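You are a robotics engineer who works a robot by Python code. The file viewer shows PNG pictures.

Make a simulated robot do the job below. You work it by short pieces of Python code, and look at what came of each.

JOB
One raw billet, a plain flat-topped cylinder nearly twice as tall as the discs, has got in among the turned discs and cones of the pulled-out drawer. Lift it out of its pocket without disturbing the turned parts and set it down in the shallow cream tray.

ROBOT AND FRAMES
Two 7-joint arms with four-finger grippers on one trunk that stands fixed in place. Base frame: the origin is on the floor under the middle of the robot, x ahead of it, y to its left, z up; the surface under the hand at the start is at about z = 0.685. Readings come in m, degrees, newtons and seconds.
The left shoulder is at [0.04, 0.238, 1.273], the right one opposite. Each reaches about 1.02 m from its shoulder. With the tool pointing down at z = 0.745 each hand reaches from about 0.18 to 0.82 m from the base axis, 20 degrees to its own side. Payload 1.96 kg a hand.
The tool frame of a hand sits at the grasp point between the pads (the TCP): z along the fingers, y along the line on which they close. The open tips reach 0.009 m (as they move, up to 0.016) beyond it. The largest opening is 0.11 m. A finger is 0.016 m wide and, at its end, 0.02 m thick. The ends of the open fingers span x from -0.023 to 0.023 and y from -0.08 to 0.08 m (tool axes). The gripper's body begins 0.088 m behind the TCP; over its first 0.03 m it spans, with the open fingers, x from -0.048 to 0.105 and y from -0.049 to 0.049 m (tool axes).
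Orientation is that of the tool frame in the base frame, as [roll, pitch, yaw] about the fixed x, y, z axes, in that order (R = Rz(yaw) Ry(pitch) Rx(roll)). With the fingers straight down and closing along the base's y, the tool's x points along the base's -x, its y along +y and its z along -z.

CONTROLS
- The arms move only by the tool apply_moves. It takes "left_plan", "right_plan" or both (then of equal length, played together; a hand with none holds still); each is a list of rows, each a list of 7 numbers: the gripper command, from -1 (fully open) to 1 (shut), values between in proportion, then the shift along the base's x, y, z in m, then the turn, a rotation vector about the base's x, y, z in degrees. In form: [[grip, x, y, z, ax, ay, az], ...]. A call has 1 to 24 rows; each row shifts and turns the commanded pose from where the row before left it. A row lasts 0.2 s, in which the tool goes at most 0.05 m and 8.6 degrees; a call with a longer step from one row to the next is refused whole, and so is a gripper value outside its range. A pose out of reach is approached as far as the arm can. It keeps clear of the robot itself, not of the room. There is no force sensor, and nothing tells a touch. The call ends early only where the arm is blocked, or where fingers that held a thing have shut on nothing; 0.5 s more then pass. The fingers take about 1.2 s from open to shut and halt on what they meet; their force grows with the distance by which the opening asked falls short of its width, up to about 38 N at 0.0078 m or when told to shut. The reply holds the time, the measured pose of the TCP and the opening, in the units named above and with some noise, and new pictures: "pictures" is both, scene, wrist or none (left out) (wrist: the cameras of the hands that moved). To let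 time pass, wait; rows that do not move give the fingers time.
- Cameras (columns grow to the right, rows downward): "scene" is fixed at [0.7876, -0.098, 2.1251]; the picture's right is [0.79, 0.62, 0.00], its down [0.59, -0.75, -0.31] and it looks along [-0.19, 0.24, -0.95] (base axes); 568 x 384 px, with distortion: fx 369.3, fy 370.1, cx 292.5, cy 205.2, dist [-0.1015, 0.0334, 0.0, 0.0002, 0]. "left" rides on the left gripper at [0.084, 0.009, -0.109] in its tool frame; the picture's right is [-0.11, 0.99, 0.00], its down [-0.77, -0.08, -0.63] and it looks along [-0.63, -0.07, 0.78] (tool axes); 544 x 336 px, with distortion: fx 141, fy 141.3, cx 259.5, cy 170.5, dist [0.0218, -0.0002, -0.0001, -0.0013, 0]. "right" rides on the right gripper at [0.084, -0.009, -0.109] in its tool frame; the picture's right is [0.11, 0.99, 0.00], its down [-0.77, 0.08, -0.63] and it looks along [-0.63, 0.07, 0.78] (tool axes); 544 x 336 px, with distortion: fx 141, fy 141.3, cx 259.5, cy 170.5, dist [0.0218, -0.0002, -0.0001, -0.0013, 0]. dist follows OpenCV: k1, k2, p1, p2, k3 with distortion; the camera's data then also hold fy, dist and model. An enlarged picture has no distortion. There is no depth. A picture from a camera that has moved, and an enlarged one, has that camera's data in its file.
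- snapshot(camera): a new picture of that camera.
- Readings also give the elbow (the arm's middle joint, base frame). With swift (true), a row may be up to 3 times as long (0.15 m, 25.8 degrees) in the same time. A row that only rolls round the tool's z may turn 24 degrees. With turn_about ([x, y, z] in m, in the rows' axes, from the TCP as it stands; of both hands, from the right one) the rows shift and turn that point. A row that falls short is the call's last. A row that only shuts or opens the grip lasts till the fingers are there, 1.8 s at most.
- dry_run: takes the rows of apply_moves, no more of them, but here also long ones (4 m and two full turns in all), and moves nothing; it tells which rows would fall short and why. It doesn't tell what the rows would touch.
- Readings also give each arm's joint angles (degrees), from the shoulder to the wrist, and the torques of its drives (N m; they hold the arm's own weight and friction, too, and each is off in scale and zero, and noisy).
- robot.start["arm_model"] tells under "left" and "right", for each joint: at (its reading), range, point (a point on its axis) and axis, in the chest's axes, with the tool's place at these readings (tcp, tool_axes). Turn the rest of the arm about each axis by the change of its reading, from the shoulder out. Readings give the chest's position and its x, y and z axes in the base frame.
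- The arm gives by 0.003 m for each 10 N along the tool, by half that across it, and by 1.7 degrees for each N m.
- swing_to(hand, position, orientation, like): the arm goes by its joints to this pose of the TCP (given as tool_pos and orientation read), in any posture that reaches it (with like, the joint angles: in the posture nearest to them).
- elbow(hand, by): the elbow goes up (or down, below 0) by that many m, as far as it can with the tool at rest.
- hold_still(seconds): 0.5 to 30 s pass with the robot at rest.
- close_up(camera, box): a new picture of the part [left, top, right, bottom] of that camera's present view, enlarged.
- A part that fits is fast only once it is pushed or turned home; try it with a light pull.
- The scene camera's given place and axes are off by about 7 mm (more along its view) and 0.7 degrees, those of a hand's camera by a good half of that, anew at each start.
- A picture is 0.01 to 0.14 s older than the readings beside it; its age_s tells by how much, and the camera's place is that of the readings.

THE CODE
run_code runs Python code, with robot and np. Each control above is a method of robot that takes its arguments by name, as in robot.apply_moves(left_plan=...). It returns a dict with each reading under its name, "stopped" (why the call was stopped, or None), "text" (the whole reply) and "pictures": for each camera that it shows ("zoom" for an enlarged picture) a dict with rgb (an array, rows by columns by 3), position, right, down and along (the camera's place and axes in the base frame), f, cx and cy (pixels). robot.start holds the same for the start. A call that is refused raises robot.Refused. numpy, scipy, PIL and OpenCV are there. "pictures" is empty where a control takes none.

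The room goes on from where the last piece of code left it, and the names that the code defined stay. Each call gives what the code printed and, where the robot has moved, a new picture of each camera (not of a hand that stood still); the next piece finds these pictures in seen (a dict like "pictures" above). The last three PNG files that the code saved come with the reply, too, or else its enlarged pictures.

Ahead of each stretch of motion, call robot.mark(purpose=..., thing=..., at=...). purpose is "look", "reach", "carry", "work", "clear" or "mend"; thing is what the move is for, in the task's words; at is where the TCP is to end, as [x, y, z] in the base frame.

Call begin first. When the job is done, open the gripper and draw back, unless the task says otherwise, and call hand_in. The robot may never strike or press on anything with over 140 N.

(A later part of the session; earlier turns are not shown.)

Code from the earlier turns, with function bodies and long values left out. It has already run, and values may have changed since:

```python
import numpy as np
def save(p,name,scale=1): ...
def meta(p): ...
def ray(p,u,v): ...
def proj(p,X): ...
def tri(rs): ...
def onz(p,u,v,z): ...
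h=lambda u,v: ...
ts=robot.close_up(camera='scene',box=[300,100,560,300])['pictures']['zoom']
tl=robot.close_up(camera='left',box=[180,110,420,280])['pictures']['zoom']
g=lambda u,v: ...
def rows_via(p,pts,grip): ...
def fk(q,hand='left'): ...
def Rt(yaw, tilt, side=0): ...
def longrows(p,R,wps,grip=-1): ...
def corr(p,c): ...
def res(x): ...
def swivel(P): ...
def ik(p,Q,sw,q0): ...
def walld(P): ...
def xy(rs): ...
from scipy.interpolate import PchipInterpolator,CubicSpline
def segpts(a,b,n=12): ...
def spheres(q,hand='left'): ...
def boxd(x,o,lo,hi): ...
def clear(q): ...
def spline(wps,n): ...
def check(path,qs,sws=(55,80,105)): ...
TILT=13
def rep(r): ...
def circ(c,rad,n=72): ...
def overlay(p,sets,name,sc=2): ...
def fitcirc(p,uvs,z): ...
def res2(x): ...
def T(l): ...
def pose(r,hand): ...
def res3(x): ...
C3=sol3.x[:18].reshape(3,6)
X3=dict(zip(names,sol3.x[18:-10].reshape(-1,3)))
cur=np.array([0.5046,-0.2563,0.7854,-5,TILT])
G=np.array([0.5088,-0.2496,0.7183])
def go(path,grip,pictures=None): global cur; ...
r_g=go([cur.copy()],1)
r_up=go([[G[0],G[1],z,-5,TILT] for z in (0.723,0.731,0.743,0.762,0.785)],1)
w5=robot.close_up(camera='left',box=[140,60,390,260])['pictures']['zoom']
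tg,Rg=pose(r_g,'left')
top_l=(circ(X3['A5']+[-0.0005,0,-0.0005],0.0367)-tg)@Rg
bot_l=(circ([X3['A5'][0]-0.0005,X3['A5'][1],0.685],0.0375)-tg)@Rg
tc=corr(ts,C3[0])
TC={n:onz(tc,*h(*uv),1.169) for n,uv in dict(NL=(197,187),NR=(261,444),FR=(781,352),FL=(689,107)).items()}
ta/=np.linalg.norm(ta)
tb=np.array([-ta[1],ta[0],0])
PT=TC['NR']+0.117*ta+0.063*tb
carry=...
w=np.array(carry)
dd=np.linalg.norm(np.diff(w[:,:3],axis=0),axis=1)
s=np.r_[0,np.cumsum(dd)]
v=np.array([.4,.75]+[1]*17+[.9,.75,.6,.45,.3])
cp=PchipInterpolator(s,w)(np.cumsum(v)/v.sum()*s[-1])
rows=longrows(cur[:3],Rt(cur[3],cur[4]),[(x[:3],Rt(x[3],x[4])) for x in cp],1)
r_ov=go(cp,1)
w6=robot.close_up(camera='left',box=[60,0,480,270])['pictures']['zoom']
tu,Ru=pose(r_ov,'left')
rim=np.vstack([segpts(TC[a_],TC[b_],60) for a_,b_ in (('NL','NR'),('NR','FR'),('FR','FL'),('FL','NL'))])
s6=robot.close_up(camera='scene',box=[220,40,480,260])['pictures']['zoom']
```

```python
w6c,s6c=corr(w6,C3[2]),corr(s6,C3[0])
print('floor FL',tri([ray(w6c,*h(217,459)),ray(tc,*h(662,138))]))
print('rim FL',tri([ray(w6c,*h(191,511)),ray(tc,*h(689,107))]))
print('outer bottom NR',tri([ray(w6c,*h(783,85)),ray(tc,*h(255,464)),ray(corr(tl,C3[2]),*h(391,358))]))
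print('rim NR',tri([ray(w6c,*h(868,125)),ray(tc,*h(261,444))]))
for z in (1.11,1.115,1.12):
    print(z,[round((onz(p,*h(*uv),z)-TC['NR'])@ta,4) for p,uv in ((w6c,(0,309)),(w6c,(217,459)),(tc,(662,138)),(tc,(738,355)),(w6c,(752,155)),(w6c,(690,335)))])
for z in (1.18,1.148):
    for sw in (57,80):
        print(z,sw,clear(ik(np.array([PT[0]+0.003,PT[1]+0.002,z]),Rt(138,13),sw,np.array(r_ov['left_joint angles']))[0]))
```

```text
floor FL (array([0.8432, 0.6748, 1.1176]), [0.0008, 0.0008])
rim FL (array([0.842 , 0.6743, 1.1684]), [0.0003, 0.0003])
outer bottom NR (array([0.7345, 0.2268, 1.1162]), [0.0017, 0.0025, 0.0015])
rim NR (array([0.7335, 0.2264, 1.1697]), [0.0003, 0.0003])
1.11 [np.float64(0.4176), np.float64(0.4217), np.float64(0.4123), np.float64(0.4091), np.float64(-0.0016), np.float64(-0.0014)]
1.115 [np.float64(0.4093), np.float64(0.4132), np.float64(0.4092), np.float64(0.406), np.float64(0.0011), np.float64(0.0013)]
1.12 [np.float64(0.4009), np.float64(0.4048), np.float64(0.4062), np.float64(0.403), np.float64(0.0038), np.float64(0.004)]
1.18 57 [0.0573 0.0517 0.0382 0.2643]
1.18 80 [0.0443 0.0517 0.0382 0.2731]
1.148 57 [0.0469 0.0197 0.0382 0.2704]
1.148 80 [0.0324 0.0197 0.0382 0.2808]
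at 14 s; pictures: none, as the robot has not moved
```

```python
PX,PY=PT[0]+0.002,PT[1]+0.002
robot.mark(purpose='carry',thing='raw billet',at=[float(PX),float(PY),1.149])
r_dn=go([[PT[0]+0.001,PT[1]+0.001,1.197,138,TILT]]+[[PX,PY,z,138,TILT] for z in (1.176,1.162,1.155,1.151,1.149)],1)
w7=robot.close_up(camera='left',box=[140,60,390,260])['pictures']['zoom']
tu,Ru=pose(r_dn,'left')
overlay(corr(w7,C3[2]),[(tu+top_l@Ru.T,(255,0,0)),(rim,(0,0,255))],'a.png')
```

```text
None [0.7645, 0.357, 1.1501] [-179.9, 13.0, -42.0] 0.0704 [ 104.4   18.3 -120.4   31.5 -111.4  124.   -76.5] [38.43, -1.69, 5.18, -4.73, -0.09, 0.46, -0.09] [0.4614, 0.3484, 1.3602] swivel 62 [0.0423 0.0221 0.0389 0.2732]
at 16 s; pictures: scene, left, a.png
```

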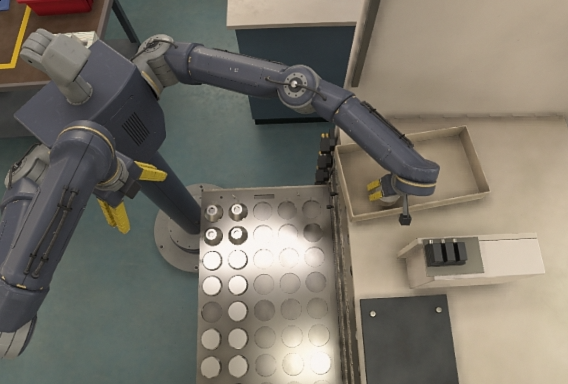

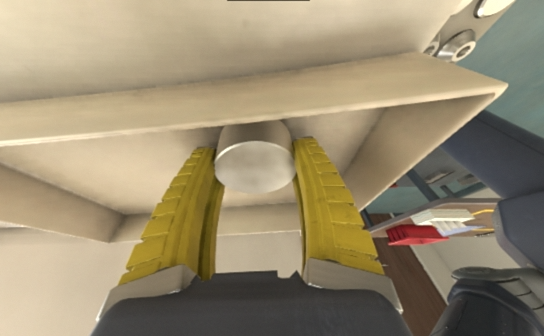

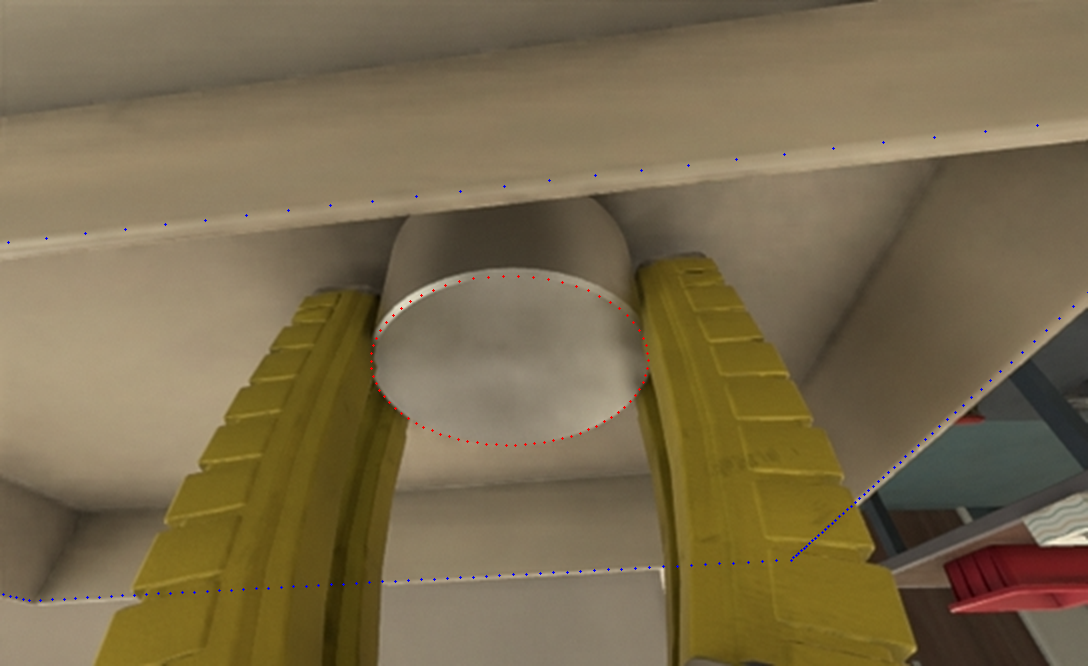

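```python
ret=[[PX,PY,1.165,138,TILT],[PX-0.002,PY-0.004,1.195,138,TILT],[0.753,0.334,1.228,135,TILT],[0.735,0.30,1.25,131,TILT],[0.715,0.258,1.262,126,TILT],[0.696,0.215,1.27,121,TILT],[0.685,0.19,1.272,118,TILT]]
check(np.array(ret),np.array(r_dn['left_joint angles']),sws=(55,70,90))
robot.mark(purpose='clear',thing='raw billet',at=ret[-1][:3])
r_o=go([cur.copy()],-1)
if r_o and r_o['left_finger_gap']>0.10:
    r_e=go(ret,-1)
e1=robot.close_up(camera='scene',box=[300,100,560,300])['pictures']['zoom']; overlay(corr(e1,C3[0]),[(rim,(0,0,255))],'a.png')
e2=robot.close_up(camera='scene',box=[170,180,350,384])['pictures']['zoom']; save(e2,'b.png',2)
```

```text
[  0.766   0.358   1.165 138.     13.   ] [ 52  37  39 267] [ 40  37  39 275] [ 34  37  39 281] [ 103.   19. -112.   30. -123.  130.  -80.]
[  0.764   0.354   1.195 138.     13.   ] [ 60  67  38 263] [ 49  67  38 269] [ 43  67  38 275] [ 105.   17. -112.   28. -125.  134.  -84.]
[  0.753   0.334   1.228 135.     13.   ] [ 60 100  39 265] [ 47 100  39 272] [ 38 100  39 278] [ 109.   18. -112.   34. -126.  137.  -84.]
[  0.735   0.3     1.25  131.     13.   ] [ 62 122  60 269] [ 45 122  60 277] [ 34 122  60 283] [ 112.   20. -112.   44. -124.  137.  -80.]
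[  0.715   0.258   1.262 126.     13.   ] [ 71 134 102 270] [ 50 134 102 278] [ 38 134 102 283] [ 115.   20. -111.   53. -121.  136.  -76.]
[  0.696   0.215   1.27  121.     13.   ] [ 86 142 120 267] [ 63 142 120 275] [ 50 142 120 279] [ 116.   19. -109.   59. -119.  135.  -74.]
[  0.685   0.19    1.272 118.     13.   ] [ 96 144 129 264] [ 72 144 129 272] [ 59 144 129 276] [ 117.   18. -108.   62. -118.  135.  -72.]
None [0.7659, 0.3575, 1.1491] [180.0, 13.0, -42.0] 0.1096 [ 104.3   18.4 -120.3   31.8 -111.4  123.8  -76.2] [38.19, -0.82, 5.38, -4.7, -0.24, 0.04, 0.03] [0.4632, 0.3502, 1.3659] swivel 62 [0.0417 0.0202 0.0388 0.2737]
None [0.6853, 0.19, 1.2712] [-179.8, 13.1, -61.8] 0.1096 [ 118.4   17.2 -112.8   61.8 -112.5  130.3  -70.2] [34.02, -0.22, 9.22, -4.49, -0.14, 0.18, -0.02] [0.4262, 0.3382, 1.4664] swivel 66 [0.0782 0.1432 0.1276 0.2696]
at 18 s; pictures: scene, left, a.png, b.png
```

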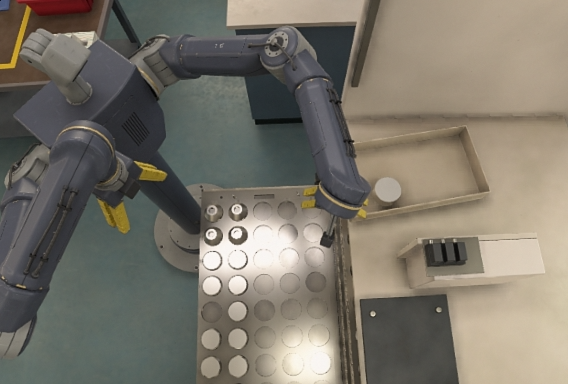

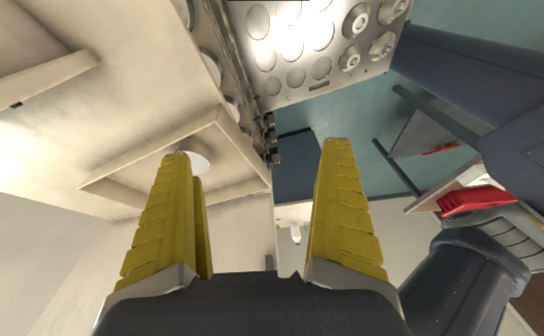

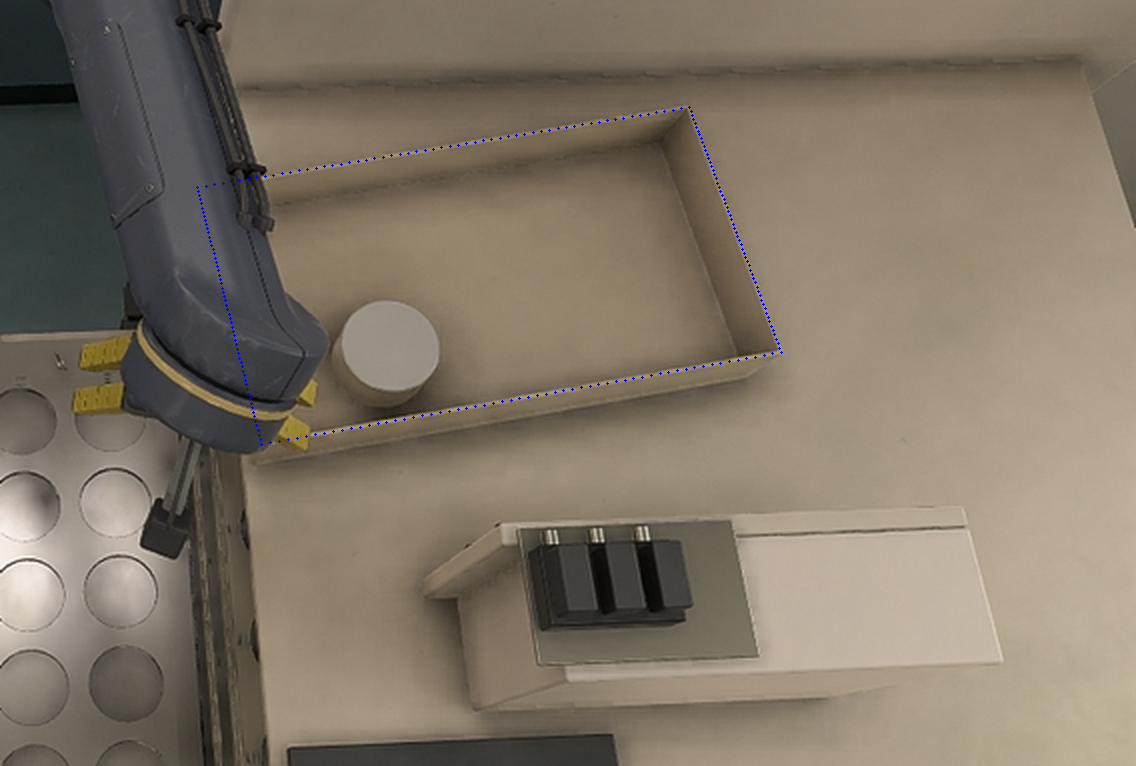

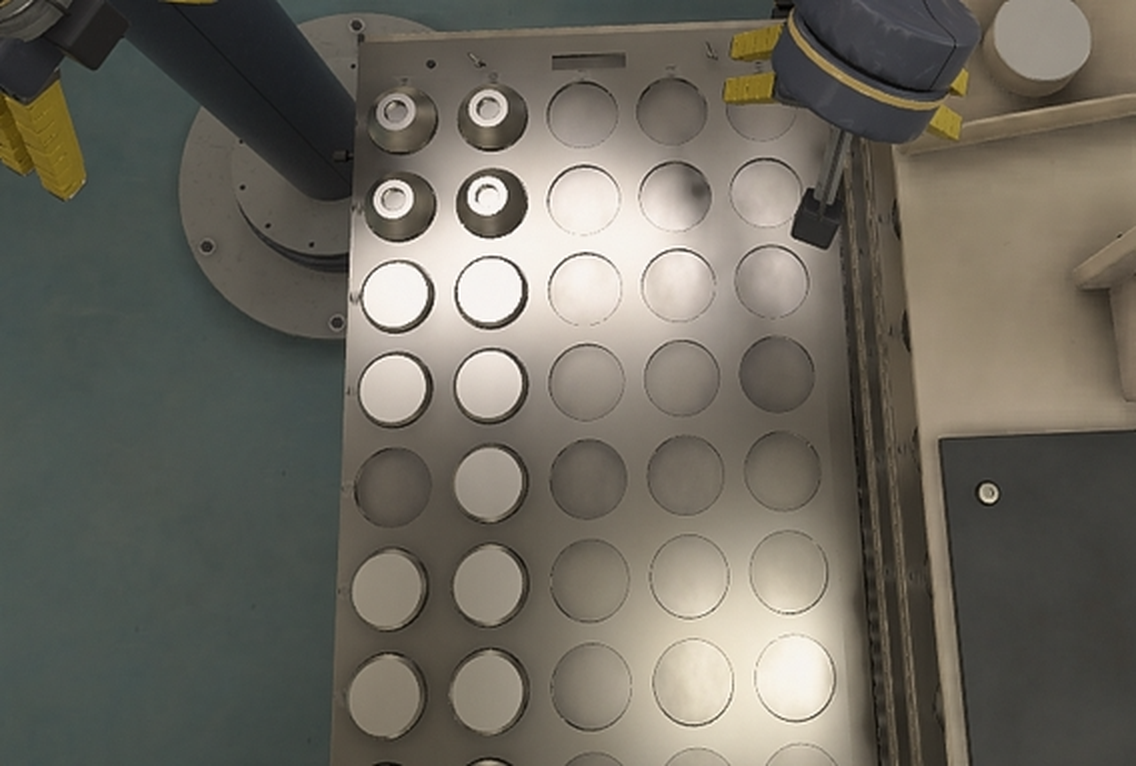

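Request:
hand_in()

```text
Handed in.
```

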